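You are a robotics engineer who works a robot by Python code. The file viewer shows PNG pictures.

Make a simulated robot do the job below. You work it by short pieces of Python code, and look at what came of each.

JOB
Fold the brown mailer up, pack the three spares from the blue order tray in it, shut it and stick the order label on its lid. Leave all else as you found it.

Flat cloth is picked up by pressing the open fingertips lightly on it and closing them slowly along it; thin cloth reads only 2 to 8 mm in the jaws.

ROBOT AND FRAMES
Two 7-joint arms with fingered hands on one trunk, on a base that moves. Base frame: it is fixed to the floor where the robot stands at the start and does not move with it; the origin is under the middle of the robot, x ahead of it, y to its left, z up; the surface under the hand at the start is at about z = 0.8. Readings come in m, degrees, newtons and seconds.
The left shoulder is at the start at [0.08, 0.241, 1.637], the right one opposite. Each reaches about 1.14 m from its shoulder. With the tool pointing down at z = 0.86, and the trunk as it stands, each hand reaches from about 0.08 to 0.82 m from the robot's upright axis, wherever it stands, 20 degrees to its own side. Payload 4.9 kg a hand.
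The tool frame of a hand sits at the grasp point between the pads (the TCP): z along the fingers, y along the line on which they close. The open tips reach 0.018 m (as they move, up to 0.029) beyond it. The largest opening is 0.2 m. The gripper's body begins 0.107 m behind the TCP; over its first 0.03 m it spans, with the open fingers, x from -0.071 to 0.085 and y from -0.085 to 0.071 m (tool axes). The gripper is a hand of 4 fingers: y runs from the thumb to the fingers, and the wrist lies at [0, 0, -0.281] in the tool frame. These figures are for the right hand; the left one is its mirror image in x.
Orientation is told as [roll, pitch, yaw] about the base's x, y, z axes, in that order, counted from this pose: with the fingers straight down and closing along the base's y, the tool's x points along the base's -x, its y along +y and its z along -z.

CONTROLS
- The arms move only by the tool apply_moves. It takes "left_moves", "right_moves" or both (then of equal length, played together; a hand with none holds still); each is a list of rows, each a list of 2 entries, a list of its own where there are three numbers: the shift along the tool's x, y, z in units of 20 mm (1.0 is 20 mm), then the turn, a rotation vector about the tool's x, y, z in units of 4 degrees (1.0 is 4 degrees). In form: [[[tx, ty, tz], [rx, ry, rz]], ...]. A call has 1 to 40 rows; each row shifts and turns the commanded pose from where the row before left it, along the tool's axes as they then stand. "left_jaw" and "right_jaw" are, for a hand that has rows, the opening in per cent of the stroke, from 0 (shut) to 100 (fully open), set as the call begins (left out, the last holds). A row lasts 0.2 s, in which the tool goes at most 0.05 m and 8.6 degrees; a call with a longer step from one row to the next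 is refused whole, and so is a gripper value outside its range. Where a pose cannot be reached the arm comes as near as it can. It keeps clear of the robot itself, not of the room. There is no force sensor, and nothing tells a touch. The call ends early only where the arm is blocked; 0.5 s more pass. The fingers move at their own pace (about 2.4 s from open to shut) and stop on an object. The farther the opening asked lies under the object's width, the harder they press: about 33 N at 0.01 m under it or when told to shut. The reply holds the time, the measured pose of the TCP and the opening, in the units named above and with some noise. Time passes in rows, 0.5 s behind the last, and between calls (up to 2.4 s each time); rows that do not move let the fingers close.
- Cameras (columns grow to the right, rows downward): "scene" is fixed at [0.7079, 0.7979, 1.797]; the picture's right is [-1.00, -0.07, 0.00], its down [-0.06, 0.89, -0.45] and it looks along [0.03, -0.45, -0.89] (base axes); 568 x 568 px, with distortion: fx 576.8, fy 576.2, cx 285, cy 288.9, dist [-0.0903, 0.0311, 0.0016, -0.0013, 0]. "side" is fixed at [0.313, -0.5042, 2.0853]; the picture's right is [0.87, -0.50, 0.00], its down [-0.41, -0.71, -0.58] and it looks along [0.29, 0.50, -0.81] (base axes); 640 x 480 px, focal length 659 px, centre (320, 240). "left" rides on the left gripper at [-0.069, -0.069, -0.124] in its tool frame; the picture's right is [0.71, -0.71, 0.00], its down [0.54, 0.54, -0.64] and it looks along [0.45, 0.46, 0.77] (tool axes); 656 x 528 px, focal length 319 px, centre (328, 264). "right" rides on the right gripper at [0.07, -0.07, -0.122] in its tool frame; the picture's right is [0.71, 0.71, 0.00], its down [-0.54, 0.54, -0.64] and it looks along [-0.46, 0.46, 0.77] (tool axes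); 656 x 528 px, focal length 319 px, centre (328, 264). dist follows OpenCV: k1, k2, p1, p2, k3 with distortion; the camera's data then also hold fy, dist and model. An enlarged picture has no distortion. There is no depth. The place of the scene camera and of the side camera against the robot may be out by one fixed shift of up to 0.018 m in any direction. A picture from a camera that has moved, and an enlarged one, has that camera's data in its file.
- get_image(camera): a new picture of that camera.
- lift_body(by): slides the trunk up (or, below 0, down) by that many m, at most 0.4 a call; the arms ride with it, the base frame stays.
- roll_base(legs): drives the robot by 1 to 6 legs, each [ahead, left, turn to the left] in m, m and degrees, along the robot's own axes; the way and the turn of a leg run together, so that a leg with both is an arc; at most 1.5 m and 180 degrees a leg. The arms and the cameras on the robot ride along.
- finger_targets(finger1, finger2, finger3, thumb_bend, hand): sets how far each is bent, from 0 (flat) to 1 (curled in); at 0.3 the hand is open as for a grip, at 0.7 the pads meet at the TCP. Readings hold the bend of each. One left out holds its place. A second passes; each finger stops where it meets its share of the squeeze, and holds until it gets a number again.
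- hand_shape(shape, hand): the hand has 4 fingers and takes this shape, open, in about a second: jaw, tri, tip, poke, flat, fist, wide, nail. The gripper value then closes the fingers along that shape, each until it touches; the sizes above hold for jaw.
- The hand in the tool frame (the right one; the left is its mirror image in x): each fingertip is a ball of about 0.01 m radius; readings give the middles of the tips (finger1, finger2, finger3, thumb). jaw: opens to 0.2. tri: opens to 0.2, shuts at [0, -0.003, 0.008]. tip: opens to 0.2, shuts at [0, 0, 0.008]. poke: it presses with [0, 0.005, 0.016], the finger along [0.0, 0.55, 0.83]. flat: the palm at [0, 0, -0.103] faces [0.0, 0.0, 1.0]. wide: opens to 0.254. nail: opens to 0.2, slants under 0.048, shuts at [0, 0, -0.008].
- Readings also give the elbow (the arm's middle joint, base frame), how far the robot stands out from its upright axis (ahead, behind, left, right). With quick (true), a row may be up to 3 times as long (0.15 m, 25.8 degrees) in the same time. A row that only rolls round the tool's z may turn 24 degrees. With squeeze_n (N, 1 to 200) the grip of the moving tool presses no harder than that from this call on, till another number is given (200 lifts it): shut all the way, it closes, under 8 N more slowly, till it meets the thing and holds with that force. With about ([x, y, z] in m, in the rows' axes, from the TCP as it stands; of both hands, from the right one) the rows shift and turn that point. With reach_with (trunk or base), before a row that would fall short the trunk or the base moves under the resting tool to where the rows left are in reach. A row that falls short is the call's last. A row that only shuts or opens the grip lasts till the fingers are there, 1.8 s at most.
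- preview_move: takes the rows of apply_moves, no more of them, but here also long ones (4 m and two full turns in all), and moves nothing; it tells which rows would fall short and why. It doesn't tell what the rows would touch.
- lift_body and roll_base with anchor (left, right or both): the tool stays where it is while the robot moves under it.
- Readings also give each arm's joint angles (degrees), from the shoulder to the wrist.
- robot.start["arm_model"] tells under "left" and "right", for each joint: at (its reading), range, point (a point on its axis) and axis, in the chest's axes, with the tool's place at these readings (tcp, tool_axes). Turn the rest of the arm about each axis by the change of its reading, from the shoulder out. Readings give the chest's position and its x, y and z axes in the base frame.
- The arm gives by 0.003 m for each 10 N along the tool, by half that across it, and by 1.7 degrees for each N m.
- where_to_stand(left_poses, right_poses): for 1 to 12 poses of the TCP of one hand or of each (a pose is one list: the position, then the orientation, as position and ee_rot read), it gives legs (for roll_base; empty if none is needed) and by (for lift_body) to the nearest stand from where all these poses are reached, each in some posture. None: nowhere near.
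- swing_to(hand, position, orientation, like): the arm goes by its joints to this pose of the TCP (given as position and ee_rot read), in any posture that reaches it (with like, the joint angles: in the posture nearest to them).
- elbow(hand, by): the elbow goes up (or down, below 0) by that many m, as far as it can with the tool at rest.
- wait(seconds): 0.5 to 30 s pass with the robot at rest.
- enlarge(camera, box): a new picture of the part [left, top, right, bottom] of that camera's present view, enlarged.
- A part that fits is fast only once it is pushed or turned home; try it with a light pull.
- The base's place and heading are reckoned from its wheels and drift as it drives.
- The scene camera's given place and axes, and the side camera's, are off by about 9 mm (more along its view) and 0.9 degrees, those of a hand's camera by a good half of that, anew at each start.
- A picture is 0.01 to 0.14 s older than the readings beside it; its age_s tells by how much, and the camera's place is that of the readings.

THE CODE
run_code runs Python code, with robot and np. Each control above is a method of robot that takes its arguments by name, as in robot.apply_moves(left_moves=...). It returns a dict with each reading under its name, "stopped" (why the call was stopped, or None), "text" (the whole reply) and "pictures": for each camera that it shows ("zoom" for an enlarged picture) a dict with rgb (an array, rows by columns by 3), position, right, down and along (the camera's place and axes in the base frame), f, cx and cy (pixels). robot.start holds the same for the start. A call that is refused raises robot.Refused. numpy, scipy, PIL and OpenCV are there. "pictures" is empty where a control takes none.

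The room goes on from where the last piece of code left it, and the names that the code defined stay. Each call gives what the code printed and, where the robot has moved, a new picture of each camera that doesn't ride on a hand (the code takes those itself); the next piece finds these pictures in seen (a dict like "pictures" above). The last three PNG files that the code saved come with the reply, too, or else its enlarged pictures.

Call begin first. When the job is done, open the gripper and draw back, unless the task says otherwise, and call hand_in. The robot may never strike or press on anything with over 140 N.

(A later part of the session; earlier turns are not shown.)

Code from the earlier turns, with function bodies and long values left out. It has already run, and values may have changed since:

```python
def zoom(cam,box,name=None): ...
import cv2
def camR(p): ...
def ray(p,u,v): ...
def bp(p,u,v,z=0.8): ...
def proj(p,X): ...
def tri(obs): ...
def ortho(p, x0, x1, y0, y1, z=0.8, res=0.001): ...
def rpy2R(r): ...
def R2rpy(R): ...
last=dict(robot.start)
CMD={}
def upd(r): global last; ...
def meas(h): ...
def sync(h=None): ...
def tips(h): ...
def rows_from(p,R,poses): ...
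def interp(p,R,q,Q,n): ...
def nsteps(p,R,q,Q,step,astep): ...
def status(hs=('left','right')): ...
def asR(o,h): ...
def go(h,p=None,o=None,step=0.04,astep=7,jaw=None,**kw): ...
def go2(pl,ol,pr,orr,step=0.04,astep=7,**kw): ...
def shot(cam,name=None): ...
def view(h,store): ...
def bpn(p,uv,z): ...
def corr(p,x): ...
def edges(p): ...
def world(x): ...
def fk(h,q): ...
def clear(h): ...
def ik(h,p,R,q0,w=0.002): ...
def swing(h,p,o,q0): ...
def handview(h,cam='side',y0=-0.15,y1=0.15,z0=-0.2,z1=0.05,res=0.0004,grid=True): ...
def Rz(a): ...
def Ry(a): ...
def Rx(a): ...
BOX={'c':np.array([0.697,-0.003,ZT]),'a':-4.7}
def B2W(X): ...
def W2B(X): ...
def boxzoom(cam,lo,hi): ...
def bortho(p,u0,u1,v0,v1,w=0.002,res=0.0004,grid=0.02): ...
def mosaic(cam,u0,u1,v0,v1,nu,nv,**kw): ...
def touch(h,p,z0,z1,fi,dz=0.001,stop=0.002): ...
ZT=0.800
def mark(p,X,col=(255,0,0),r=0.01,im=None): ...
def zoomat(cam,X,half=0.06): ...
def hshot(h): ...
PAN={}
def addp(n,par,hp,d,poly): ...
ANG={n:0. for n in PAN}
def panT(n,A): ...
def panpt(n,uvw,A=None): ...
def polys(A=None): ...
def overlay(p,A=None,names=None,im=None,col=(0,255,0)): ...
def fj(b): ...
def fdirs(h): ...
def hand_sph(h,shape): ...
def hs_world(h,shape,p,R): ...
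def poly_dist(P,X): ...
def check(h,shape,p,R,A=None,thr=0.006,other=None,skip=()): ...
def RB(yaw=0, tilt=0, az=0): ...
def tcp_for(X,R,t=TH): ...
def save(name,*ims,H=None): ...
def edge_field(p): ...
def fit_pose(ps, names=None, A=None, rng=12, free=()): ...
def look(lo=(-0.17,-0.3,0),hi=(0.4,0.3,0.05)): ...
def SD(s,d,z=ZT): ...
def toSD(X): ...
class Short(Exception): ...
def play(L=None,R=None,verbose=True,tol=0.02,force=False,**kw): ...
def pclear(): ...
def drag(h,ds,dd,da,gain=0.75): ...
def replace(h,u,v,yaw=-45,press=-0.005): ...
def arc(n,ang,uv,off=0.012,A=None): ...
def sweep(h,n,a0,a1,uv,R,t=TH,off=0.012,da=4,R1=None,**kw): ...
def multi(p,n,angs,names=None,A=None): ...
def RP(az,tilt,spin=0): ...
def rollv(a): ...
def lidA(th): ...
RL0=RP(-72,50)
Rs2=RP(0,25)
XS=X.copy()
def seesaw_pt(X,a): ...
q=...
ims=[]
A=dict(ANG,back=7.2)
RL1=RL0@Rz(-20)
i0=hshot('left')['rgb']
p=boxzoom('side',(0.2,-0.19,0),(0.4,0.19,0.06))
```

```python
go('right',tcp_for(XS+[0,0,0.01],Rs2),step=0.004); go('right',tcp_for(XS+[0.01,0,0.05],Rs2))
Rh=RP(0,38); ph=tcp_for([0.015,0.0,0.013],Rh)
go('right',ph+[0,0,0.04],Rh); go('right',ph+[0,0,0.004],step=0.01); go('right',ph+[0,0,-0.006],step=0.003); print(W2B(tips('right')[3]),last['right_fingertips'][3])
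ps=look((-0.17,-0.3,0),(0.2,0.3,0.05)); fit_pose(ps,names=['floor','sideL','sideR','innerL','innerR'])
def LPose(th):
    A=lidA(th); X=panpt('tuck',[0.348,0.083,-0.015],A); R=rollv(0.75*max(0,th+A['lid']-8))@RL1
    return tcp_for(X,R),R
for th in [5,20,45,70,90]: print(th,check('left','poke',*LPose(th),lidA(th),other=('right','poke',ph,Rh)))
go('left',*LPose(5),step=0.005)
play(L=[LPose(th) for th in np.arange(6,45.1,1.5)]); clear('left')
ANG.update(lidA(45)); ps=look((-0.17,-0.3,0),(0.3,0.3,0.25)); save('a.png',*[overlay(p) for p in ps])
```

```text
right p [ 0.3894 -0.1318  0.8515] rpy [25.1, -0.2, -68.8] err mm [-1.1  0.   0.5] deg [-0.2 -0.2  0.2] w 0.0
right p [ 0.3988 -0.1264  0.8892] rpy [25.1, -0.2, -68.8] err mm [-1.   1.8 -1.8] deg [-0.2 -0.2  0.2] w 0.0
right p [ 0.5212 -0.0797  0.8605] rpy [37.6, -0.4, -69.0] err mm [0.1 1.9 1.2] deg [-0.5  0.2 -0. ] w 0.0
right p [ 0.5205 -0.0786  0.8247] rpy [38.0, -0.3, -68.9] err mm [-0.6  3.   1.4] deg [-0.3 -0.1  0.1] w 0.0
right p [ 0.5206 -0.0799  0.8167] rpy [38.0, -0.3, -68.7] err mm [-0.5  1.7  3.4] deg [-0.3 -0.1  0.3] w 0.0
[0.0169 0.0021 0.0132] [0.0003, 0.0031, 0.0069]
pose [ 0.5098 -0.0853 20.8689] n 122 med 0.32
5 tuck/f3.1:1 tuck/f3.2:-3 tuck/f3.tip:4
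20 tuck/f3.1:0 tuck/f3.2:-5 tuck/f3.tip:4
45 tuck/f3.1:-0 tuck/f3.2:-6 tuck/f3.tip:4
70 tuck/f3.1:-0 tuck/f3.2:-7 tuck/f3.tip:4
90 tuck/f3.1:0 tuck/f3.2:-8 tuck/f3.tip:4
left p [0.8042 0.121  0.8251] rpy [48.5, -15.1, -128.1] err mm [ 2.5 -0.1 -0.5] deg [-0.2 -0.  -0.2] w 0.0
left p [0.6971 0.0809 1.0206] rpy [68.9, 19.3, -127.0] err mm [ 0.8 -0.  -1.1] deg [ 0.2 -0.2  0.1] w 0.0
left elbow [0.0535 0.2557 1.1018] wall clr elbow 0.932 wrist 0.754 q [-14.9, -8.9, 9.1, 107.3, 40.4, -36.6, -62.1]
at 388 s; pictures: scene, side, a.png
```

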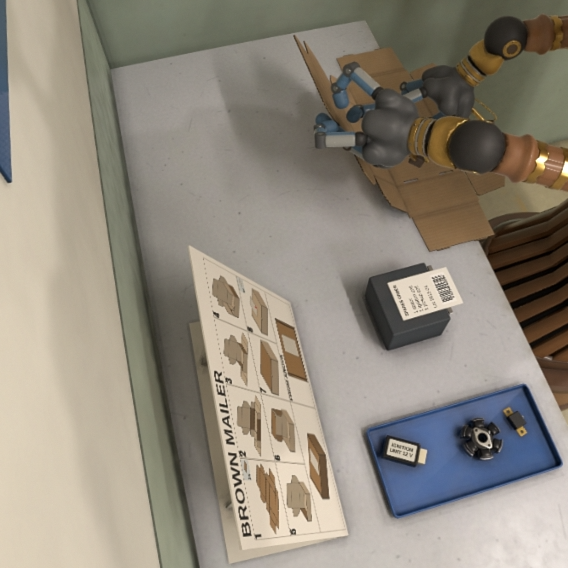

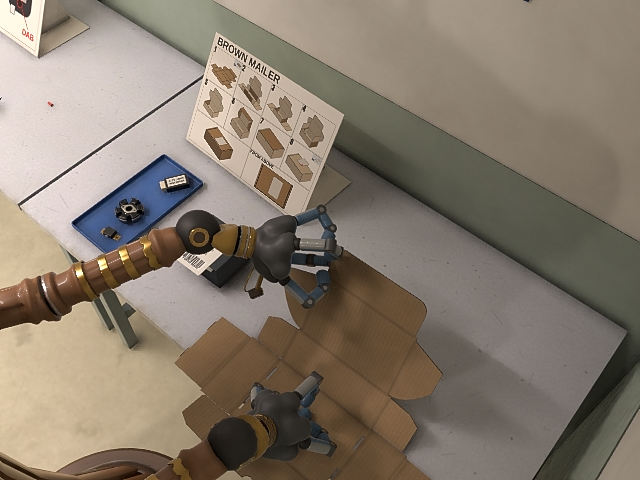

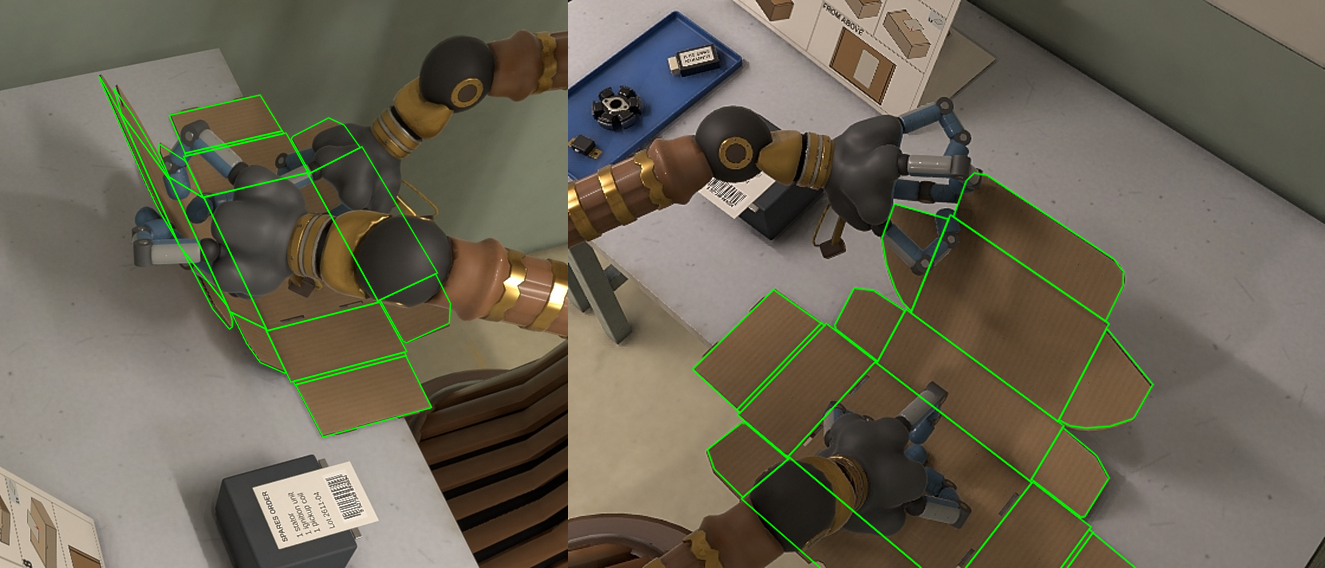

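```python
def LPose(th):
    A=lidA(th); X=panpt('tuck',[0.348,0.083,-0.016],A); r=0.75*max(0,min(th,45)+A['lid']-8)+0.45*max(0,th-45); R=rollv(r)@RL1
    return tcp_for(X,R),R
for th in [60,75,88,100,115]: print(th,check('left','poke',*LPose(th),lidA(th),other=('right','poke',ph,Rh)),'|',check('right','poke',*meas('right'),lidA(th),thr=0))
play(L=[LPose(th) for th in np.arange(46.5,88.6,1.5)]); clear('left'); status(['right'])
ANG.update(lidA(88.5)); ps=look((-0.17,-0.3,0),(0.2,0.3,0.3)); save('a.png',*[overlay(p) for p in ps])
```

```text
60 tuck/f3.1:-0 tuck/f3.2:-7 tuck/f3.tip:5 | floor/f3.tip:-2
75 tuck/f3.1:0 tuck/f3.2:-7 tuck/f3.tip:5 | floor/f3.tip:-2
88 tuck/f3.1:0 tuck/f3.2:-8 tuck/f3.tip:5 | floor/f3.tip:-2
100 tuck/f3.1:0 tuck/f3.2:-8 tuck/f3.tip:5 | floor/f3.tip:-2 lid/f1.0:-9 lid/f1.1:-10
115 tuck/f3.1:0 tuck/f3.2:-8 tuck/f3.tip:5 | floor/f3.tip:-2 back/f1.2:-5 lid/f1.0:-11 lid/f1.1:-3 lid/f1.2:-11 lid/palm:-19
left p [0.5161 0.0116 1.0701] rpy [81.7, 35.2, -121.0] err mm [ 1.  -0.2 -1. ] deg [-0.1 -0.3  0.1] w 0.0
left elbow [-0.1122  0.2954  1.1433] wall clr elbow 1.024 wrist 0.748 q [-17.4, -32.0, -6.5, 121.8, 21.3, -7.5, -60.4]
right p [ 0.521  -0.0805  0.8173] rpy [38.2, -0.4, -68.9] err mm [-0.1  1.1  4. ] deg [-0.3 -0.3  0.1] w 0.0
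at 394 s; pictures: scene, side, a.png
```

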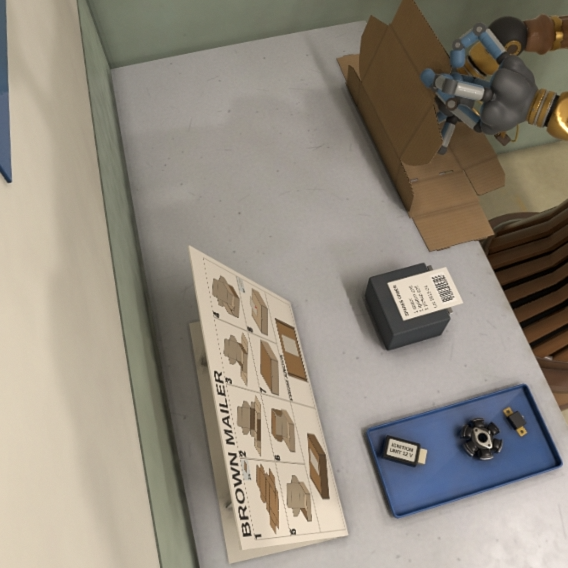

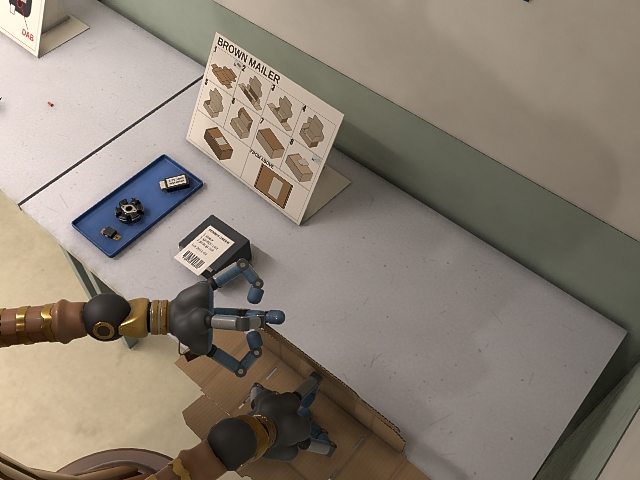

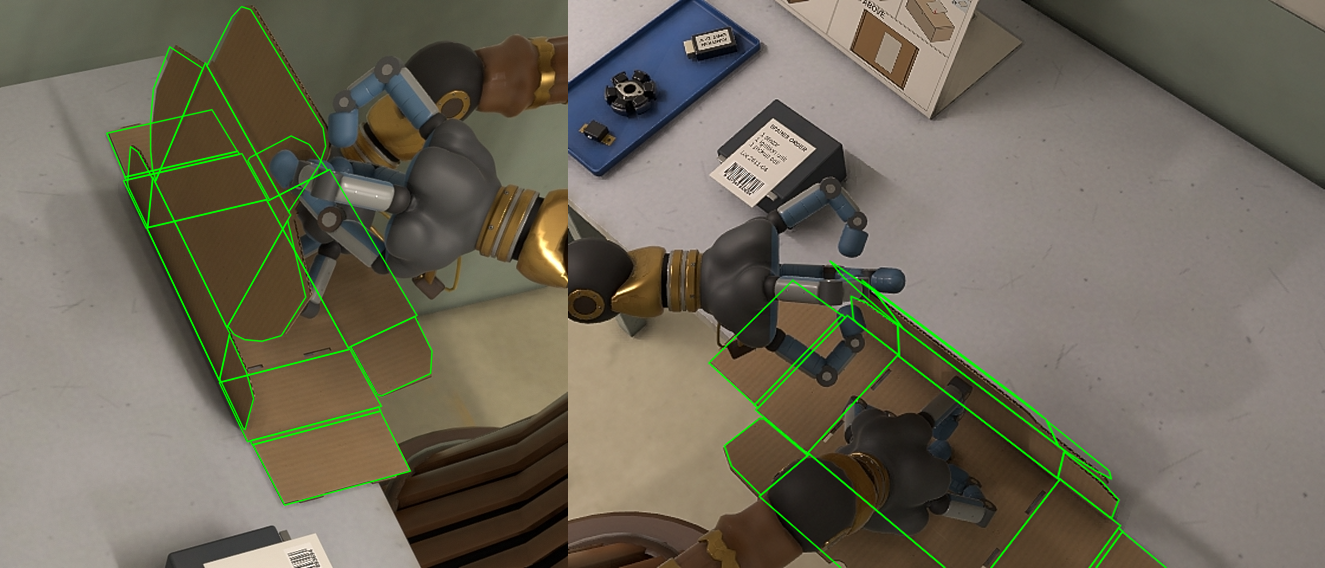

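```python
play(L=[LPose(th) for th in np.arange(86,35,-3)]); upd(robot.wait(seconds=1))
ANG.update(back=64,lid=0,tuck=0); ps=look((-0.17,-0.3,0),(0.3,0.3,0.3)); 
fit_pose(ps,names=['floor','sideL','sideR','innerL','innerR','back','bearL','bearR','lid','flapL','flapR','tuck'],free=['back','lid','tuck'],rng=20)
save('a.png',*[overlay(p) for p in ps])
```

```text
left p [0.723  0.0923 1.0021] rpy [66.3, 15.0, -127.7] err mm [1.9 2.  1.7] deg [ 0.1 -0.6  0.1] w 0.0
pose [  0.5095  -0.0861  20.5576  69.8119 -19.8131  24.9885] n 199 med 0.46
at 399 s; pictures: scene, side, a.png
```

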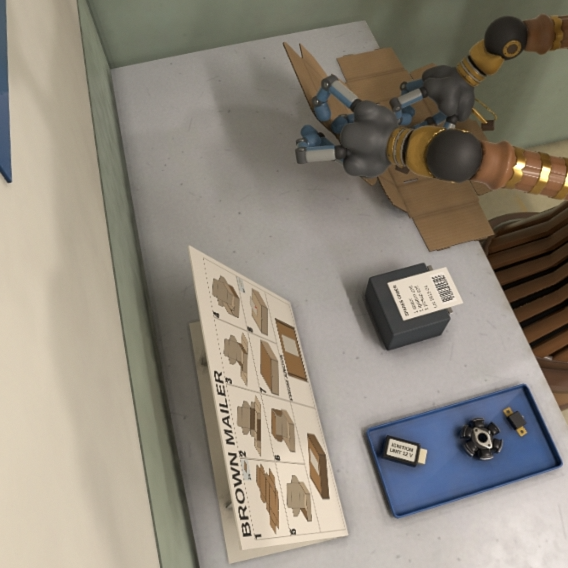

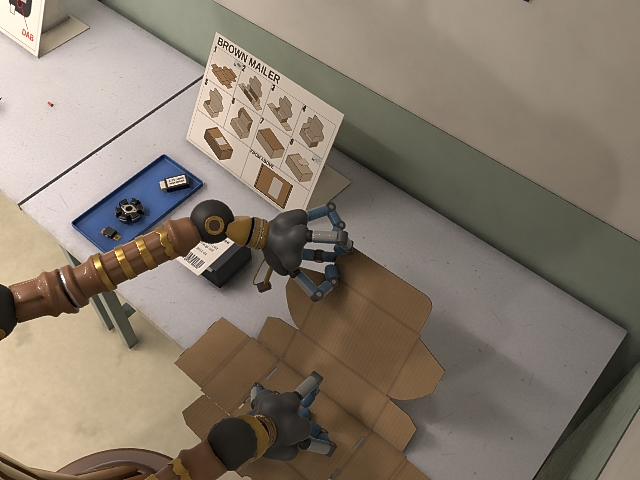

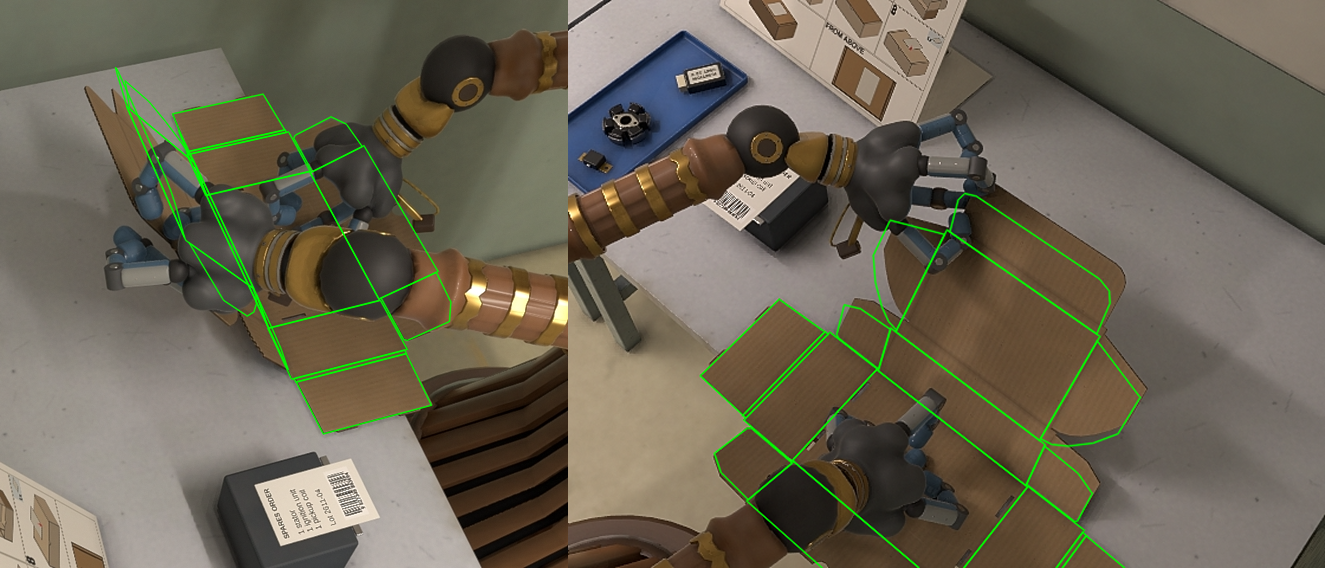

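```python
go('left',CMD['left'][0]+Rz(BOX['a'])@[0,0.05,0.0],step=0.01); go('left',CMD['left'][0]+Rz(BOX['a'])@[0.03,0.09,0.0],step=0.02); upd(robot.wait(seconds=1))
BOX['c']=np.array([0.5098,-0.0853,ZT]); BOX['a']=20.87
ANG.update(back=48,lid=3,tuck=0); ps=look((-0.17,-0.3,0),(0.3,0.3,0.3)); 
BACKN=['floor','sideL','sideR','innerL','innerR','back','bearL','bearR','lid','flapL','flapR','tuck']
fit_pose(ps,names=BACKN,free=['back','lid','tuck'],rng=14)
save('a.png',*[overlay(p) for p in ps])
```

```text
left p [0.7035 0.1392 1.0008] rpy [66.3, 15.0, -127.7] err mm [-0.   2.   0.4] deg [ 0.1 -0.6  0.1] w 0.0
left p [0.702  0.2323 1.0009] rpy [66.3, 15.0, -127.7] err mm [2.  0.3 0.5] deg [ 0.1 -0.6  0.1] w 0.0
pose [ 0.5095 -0.0846 20.5402 51.6719 -7.1616 27.6805] n 294 med 0.45
at 403 s; pictures: scene, side, a.png
```

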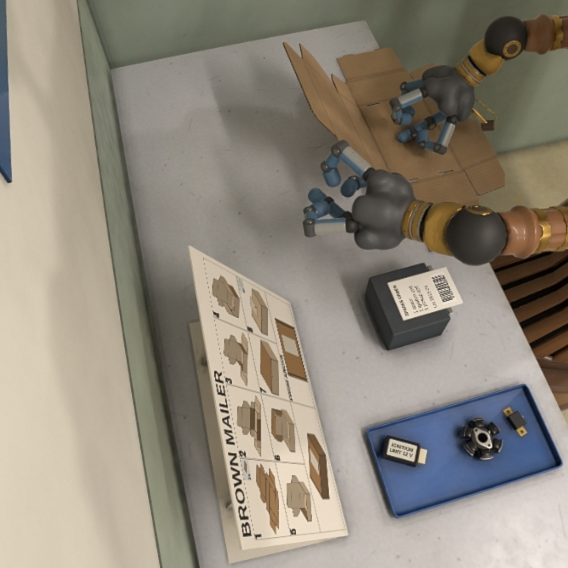

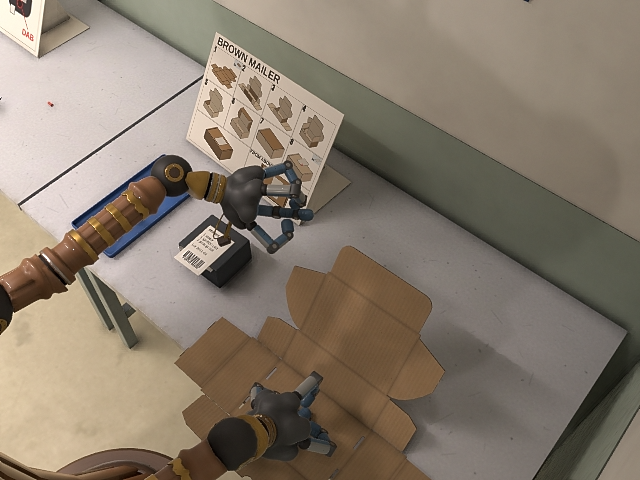

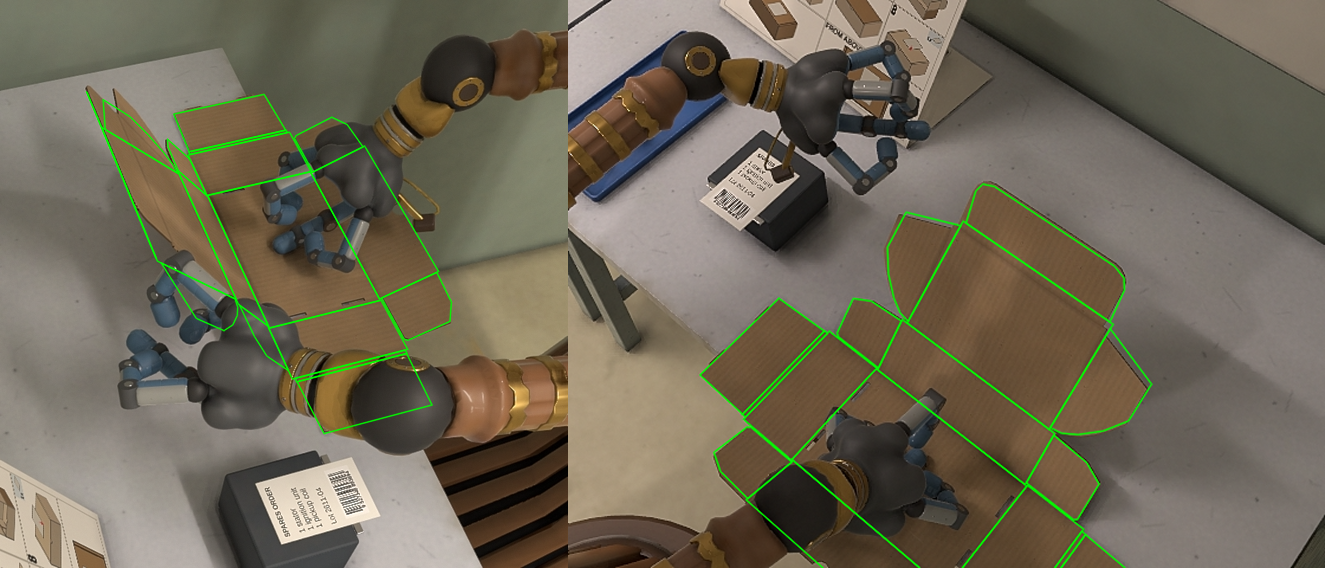

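```python
ANG.update(back=50,lid=2,tuck=2)
go('right',CMD['right'][0]+[0,0,0.03],step=0.01); go('right',tcp_for([-0.12,-0.075,0.10],Rh)); 
go('left',B2W([0.10,0.22,0.2]),RB(-60,25,-60)); go('left',B2W([0.03,0.12,0.16]),RB(0,0,0)); clear('left')
r=upd(robot.lift_body(by=0.07)); sync()
H2=[0.6,0.5,1.0,0.5]
def fingers(h,b,wait=1.5):
    upd(robot.finger_targets(finger1=b[0],finger2=b[1],finger3=b[2],thumb_bend=b[3],hand=h)); upd(robot.wait(seconds=wait)); print(last[h+'_fingertips'])
upd(robot.hand_shape(shape='jaw',hand='left')); upd(robot.wait(seconds=1)); fingers('left',[0.3,0.3,1.0,0.3]); fingers('left',H2)
Rl=RB(0,0,0); pl=B2W([0.022,0.045,0.022])
for a,t in [(20,40),(60,40),(90,42),(115,48),(130,52),(145,55)]:
    R=RP(0,t); A=dict(ANG,front=a); X=arc('front',a,(-0.142,-0.075)); print(a,check('right','poke',tcp_for(X,R),R,A,other=('left',H2,pl,Rl)),'|',check('left',H2,pl,Rl,A,skip=['floor']))
ps=look((-0.17,-0.3,0),(0.3,0.3,0.3)); fit_pose(ps,names=BACKN,free=['back','lid'],rng=8); save('a.png',*[overlay(p) for p in ps])
```

```text
right p [ 0.518  -0.0808  0.8443] rpy [37.8, -0.4, -68.7] err mm [-3.1  0.8  1. ] deg [-0.4  0.   0.3] w 0.0
right p [ 0.419  -0.1976  0.907 ] rpy [38.0, -0.3, -68.8] err mm [0.1 1.1 0.7] deg [-0.3 -0.1  0.2] w 0.0
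left p [0.5273 0.1557 0.9972] rpy [0.4, -25.0, -39.5] err mm [ 1.3 -0.8 -2.8] deg [ 0.3 -0.2  0.1] w 0.0
left p [0.4976 0.0412 0.9588] rpy [0.2, -0.7, 20.8] err mm [ 2.1  3.  -1.2] deg [ 0.4 -0.6  0.3] w 0.0
left elbow [0.1432 0.2145 1.1001] wall clr elbow 0.864 wrist 0.582 q [-12.4, 3.7, -14.2, 111.6, 0.4, -114.8, 137.6]
[[-0.11, 0.0006, 0.0074], [0.0, 0.1101, 0.0077], [-0.0193, 0.0002, -0.0345], [-0.0002, -0.1143, 0.0077]]
[[-0.0353, -0.0007, 0.0096], [0.0003, 0.06, 0.0088], [-0.0258, -0.0005, -0.0572], [0.0002, -0.0585, 0.0083]]
20 front/f3.2:-0 front/f3.tip:0 table/f3.2:3 table/f3.tip:1 | table/f0.tip:3 table/f1.tip:3 table/f3.tip:3
60 front/f3.2:6 front/f3.tip:-0 | table/f0.tip:3 table/f1.tip:3 table/f3.tip:3
90 front/f3.tip:-0 | table/f0.tip:3 table/f1.tip:3 table/f3.tip:3
115 front/f3.tip:-0 | table/f0.tip:3 table/f1.tip:3 table/f3.tip:3
130 front/f3.tip:-0 | front/f2.1:4 table/f0.tip:3 table/f1.tip:3 table/f3.tip:3
145 front/f3.2:6 front/f3.tip:-0 | table/f0.tip:3 table/f1.tip:3 table/f3.tip:3
pose [ 0.5094 -0.0859 20.6291 50.7029  3.0482] n 282 med 0.31
at 421 s; pictures: scene, side, a.png
```

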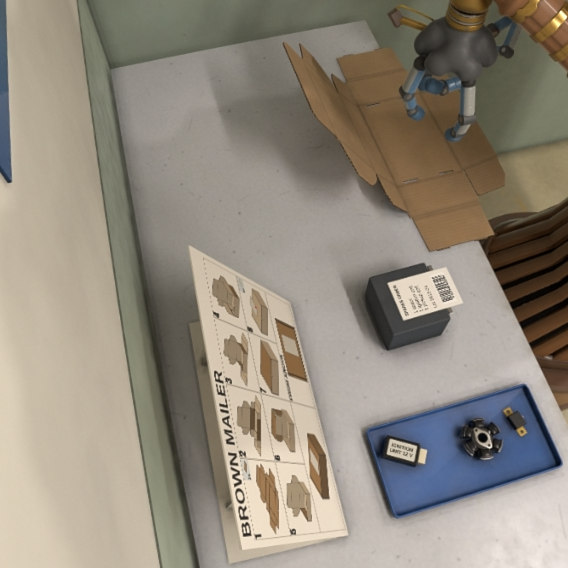

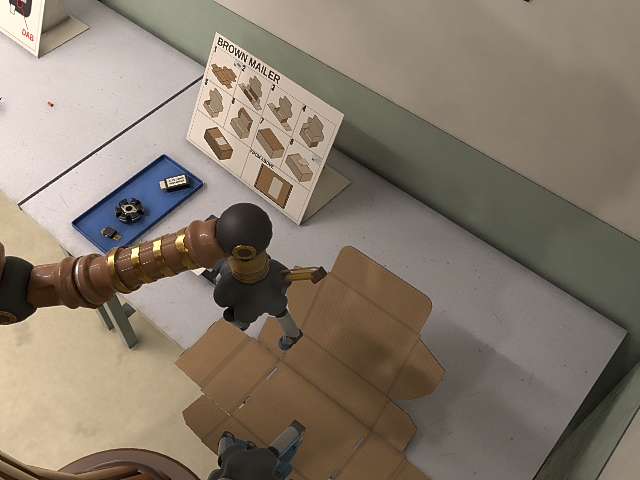

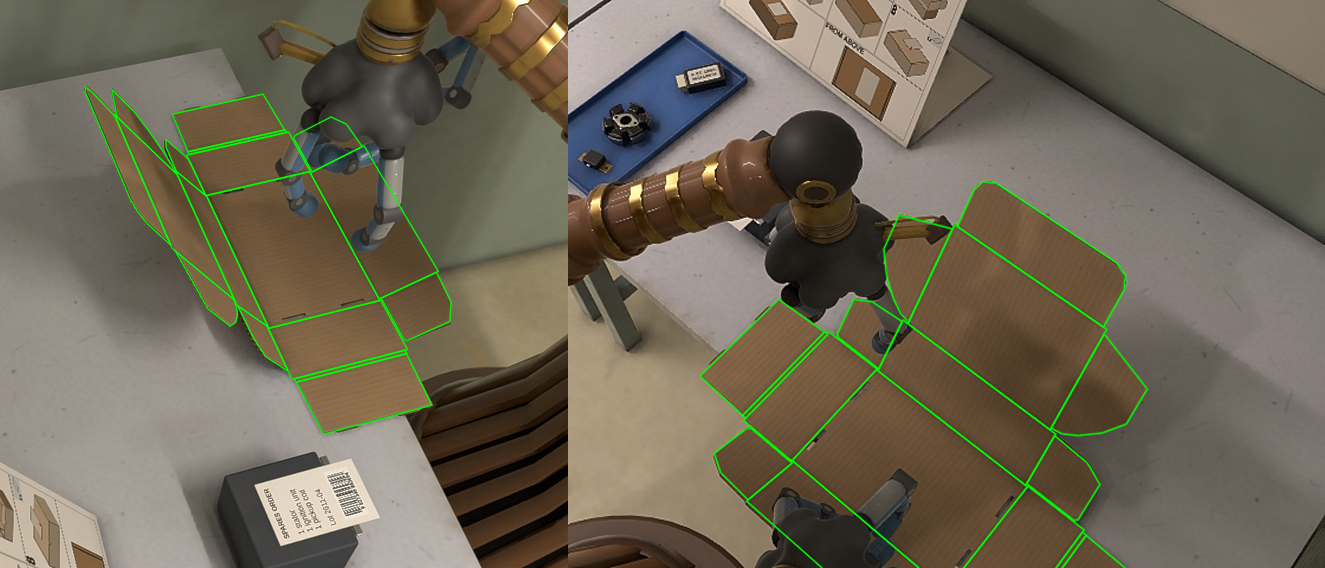

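```python
Rl=RB(0,3,0)@np.eye(3); pl=B2W([0.018,0.042,0.0215]); VP=-0.06
def FPose(a,off=0.012):
    R=RP(0,np.interp(a,[0,60,90,115,145],[40,40,42,48,55])); return tcp_for(arc('front',a,(-0.143,VP),off),R),R
for a in (90,115,130): print(check('right','poke',*FPose(a),dict(ANG,front=a),other=('left',H2,pl,Rl)),'|',check('left',H2,pl,Rl,dict(ANG,front=a),skip=['floor']))
R=RP(0,40)
go('right',tcp_for([-0.19,VP,0.07],R),R); go('right',tcp_for([-0.19,VP,-0.005],R)); go('right',*FPose(10,0.018),step=0.02)
go('left',pl+[0,0,0.05],Rl); go('left',pl+[0,0,0.005],step=0.015); go('left',pl+[0,0,-0.009],step=0.004); print(W2B(tips('left')))
play(R=[FPose(a) for a in np.arange(14,115.1,3.5)]); status(['left']); print(W2B(tips('right')[3]),W2B(tips('left')))
ANG['front']=112
def lookf(): return look((-0.17,-0.21,0),(0.08,0.21,0.1))
ps=lookf(); i1=[multi(p,'front',[100,110,120],['fearL','front']) for p in ps]
play(R=[FPose(a,0.014) for a in np.arange(110,45,-5)]); upd(robot.wait(seconds=2))
ps=lookf(); i2=[multi(p,'front',[60,70,80],['fearL','front']) for p in ps]
save('a.png',*i1,H=750); save('b.png',*i2,H=750)
```

```text
front/f3.tip:0 | table/f0.tip:4 table/f1.tip:3 table/f3.tip:3
front/f3.tip:-0 | table/f0.tip:4 table/f1.tip:3 table/f3.tip:3
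front/f3.tip:0 | front/f2.1:-2 table/f0.tip:4 table/f1.tip:3 table/f3.tip:3
right p [ 0.348  -0.2119  0.8779] rpy [40.0, -0.1, -69.2] err mm [ 0.1 -1.1  1.8] deg [-0.1 -0.   0.2] w 0.0
right p [ 0.3479 -0.2123  0.8025] rpy [40.2, -0.2, -69.2] err mm [ 0.  -1.5  1.4] deg [-0.1 -0.3  0.2] w 0.0
right p [ 0.3899 -0.1939  0.8007] rpy [40.0, -0.1, -69.2] err mm [ 0.   1.1 -0.1] deg [-0.1 -0.   0.2] w 0.0
left p [ 0.5102 -0.0404  0.8718] rpy [0.1, -2.4, 21.0] err mm [-1.2 -0.1  0.3] deg [-0.1  0.6  0.4] w 0.0546
left p [ 0.5117 -0.0407  0.8265] rpy [0.1, -2.7, 20.8] err mm [ 0.3 -0.4  0. ] deg [-0.   0.3  0.2] w 0.0546
left p [ 0.513  -0.0406  0.8217] rpy [0.4, -2.8, 20.9] err mm [ 1.6 -0.3  9.2] deg [0.3 0.3 0.3] w 0.0542
[[ 0.0551  0.0407  0.0138]
 [ 0.0186  0.1028  0.0141]
 [ 0.0424  0.0404  0.0801]
 [ 0.0199 -0.0185  0.0144]]
right p [ 0.465  -0.166   0.8717] rpy [47.3, -0.1, -69.2] err mm [-0.   0.7  0. ] deg [-0.1 -0.1  0.2] w 0.0
left p [ 0.5146 -0.0404  0.8232] rpy [0.0, -2.8, 21.2] err mm [ 3.2 -0.1 10.7] deg [-0.1  0.2  0.6] w 0.0528
[-0.0638 -0.0601  0.0668] [[ 0.055   0.0411  0.0171]
 [ 0.0197  0.1012  0.0152]
 [ 0.0439  0.0405  0.0816]
 [ 0.0221 -0.0184  0.014 ]]
right p [ 0.4047 -0.1895  0.8471] rpy [40.0, 0.2, -69.2] err mm [ 1.   0.3 -1.2] deg [0.2 0.1 0.2] w 0.0
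at 440 s; pictures: scene, side, a.png, b.png
```

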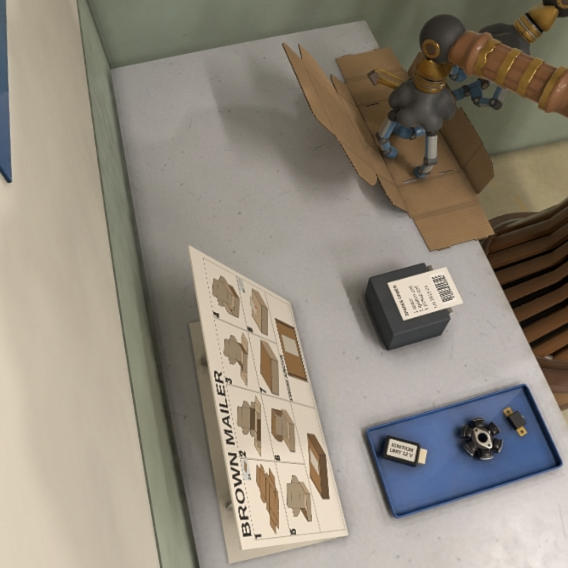

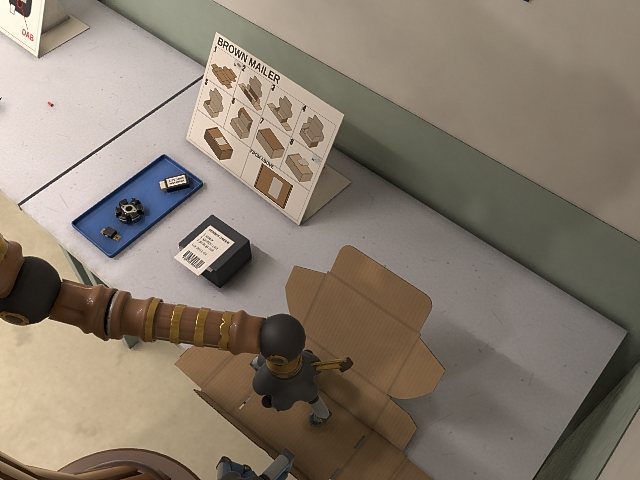

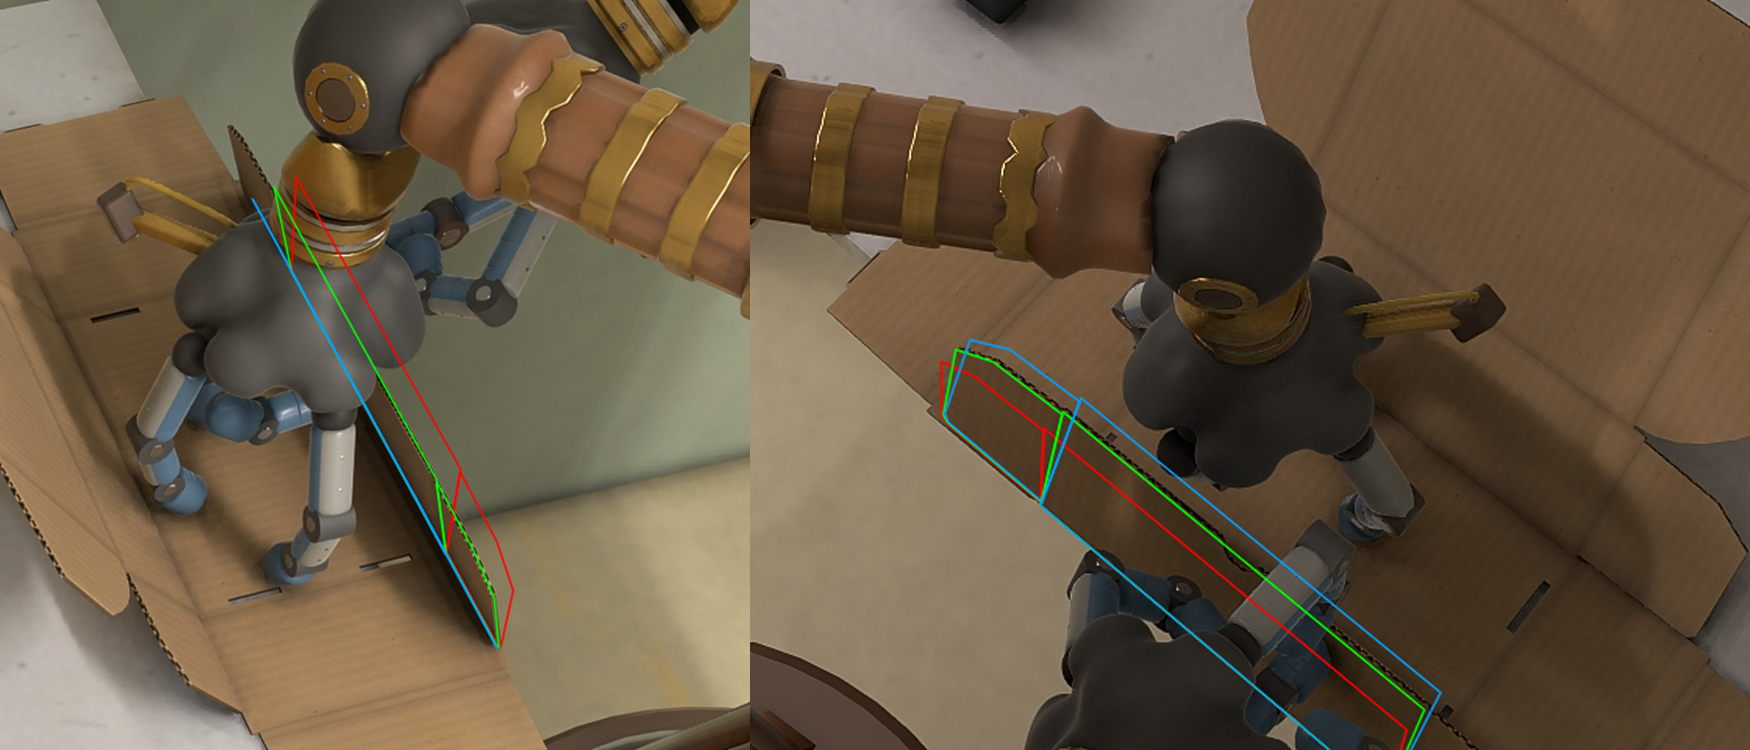

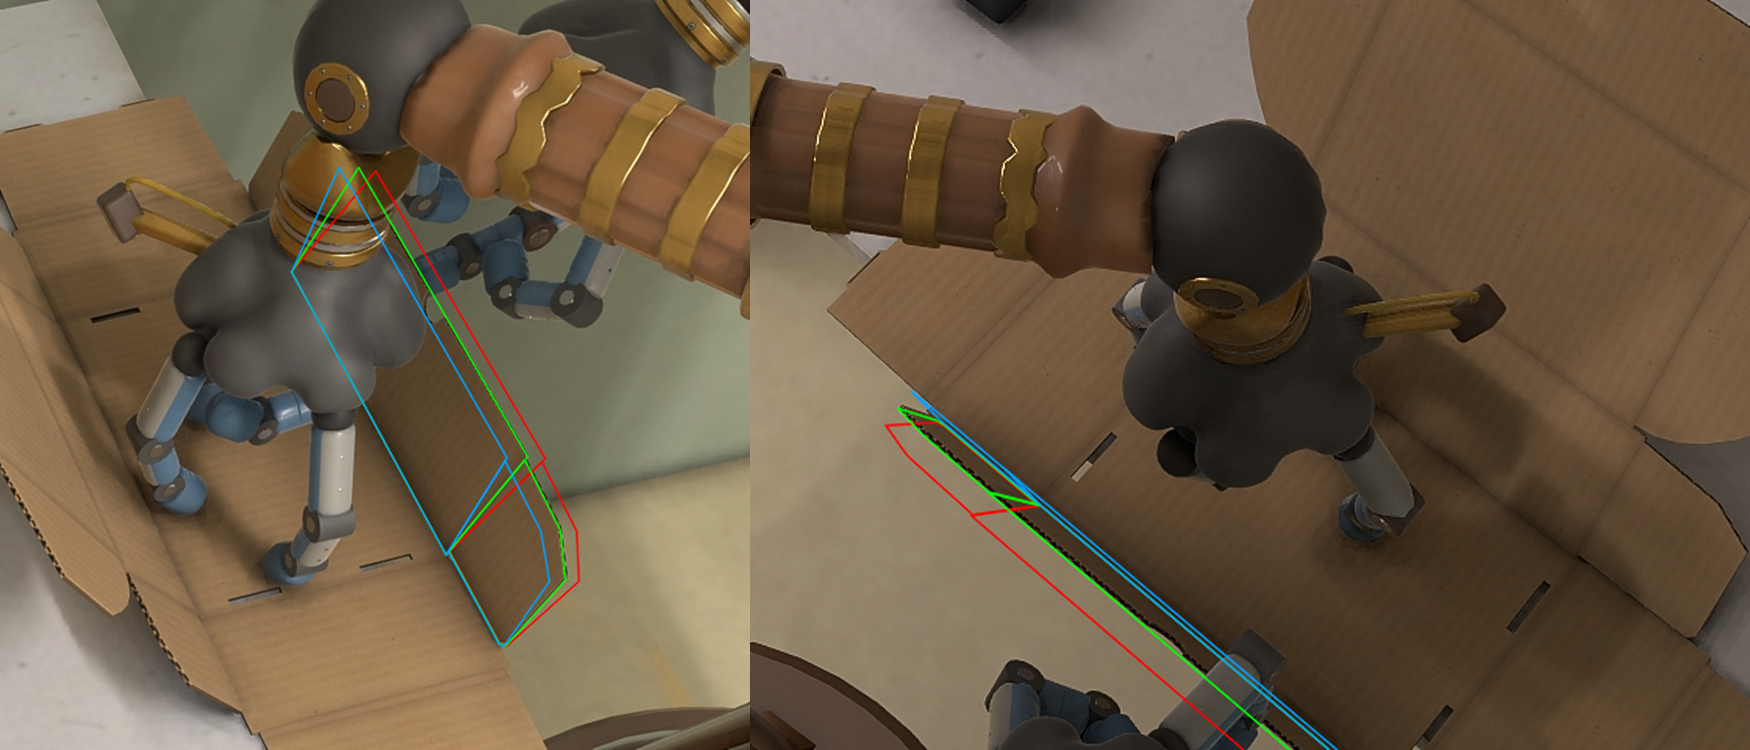

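```python
ANG['front']=70
go('left',pl+[0,0,0.008],step=0.005); pl=B2W([0.033,0.045,0.0215]); go('left',pl+[0,0,0.008],RB(0,4,0)); go('left',pl+[0,0,-0.008],step=0.004)
print(check('left',H2,*meas('left'),dict(ANG,front=128),skip=['floor']))
play(R=[FPose(a) for a in np.arange(55,138.1,3.5)]); status(['left']); print(W2B(tips('right')[3]))
ps=lookf(); i1=[multi(p,'front',[125,135,145],['fearL','front']) for p in ps]
play(R=[FPose(a,0.014) for a in np.arange(132,60,-5)]); upd(robot.wait(seconds=2))
ps=lookf(); i2=[multi(p,'front',[80,90,100],['fearL','front']) for p in ps]
save('a.png',*i1,H=750); save('b.png',*i2,H=750)
```

```text
left p [ 0.5119 -0.0402  0.8295] rpy [0.0, -2.8, 20.9] err mm [0.5 0.1 0. ] deg [-0.1  0.2  0.3] w 0.0532
left p [ 0.5238 -0.0333  0.8299] rpy [-0.4, -3.7, 20.9] err mm [-0.6 -1.1  0.4] deg [-0.5  0.1  0.2] w 0.0532
left p [ 0.5243 -0.0319  0.8215] rpy [0.1, -3.7, 20.8] err mm [-0.1  0.3  8. ] deg [-0.   0.3  0.2] w 0.0528
back/f0.2:4 back/f0.tip:4 table/f0.tip:5 table/f1.tip:3 table/f3.tip:2
right p [ 0.4896 -0.1601  0.8622] rpy [52.7, -0.2, -69.2] err mm [ 1.7 -2.   1.9] deg [-0.2  0.   0.2] w 0.0
left p [ 0.5248 -0.0322  0.8216] rpy [0.8, -3.8, 21.3] err mm [ 0.4 -0.   8.1] deg [0.7 0.5 0.7] w 0.0529
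[-0.0378 -0.0627  0.0586]
right p [ 0.4121 -0.1854  0.8589] rpy [40.3, 0.1, -69.6] err mm [-0.7  1.   0.5] deg [ 0.2 -0.1 -0.2] w 0.0
at 454 s; pictures: scene, side, a.png, b.png
```

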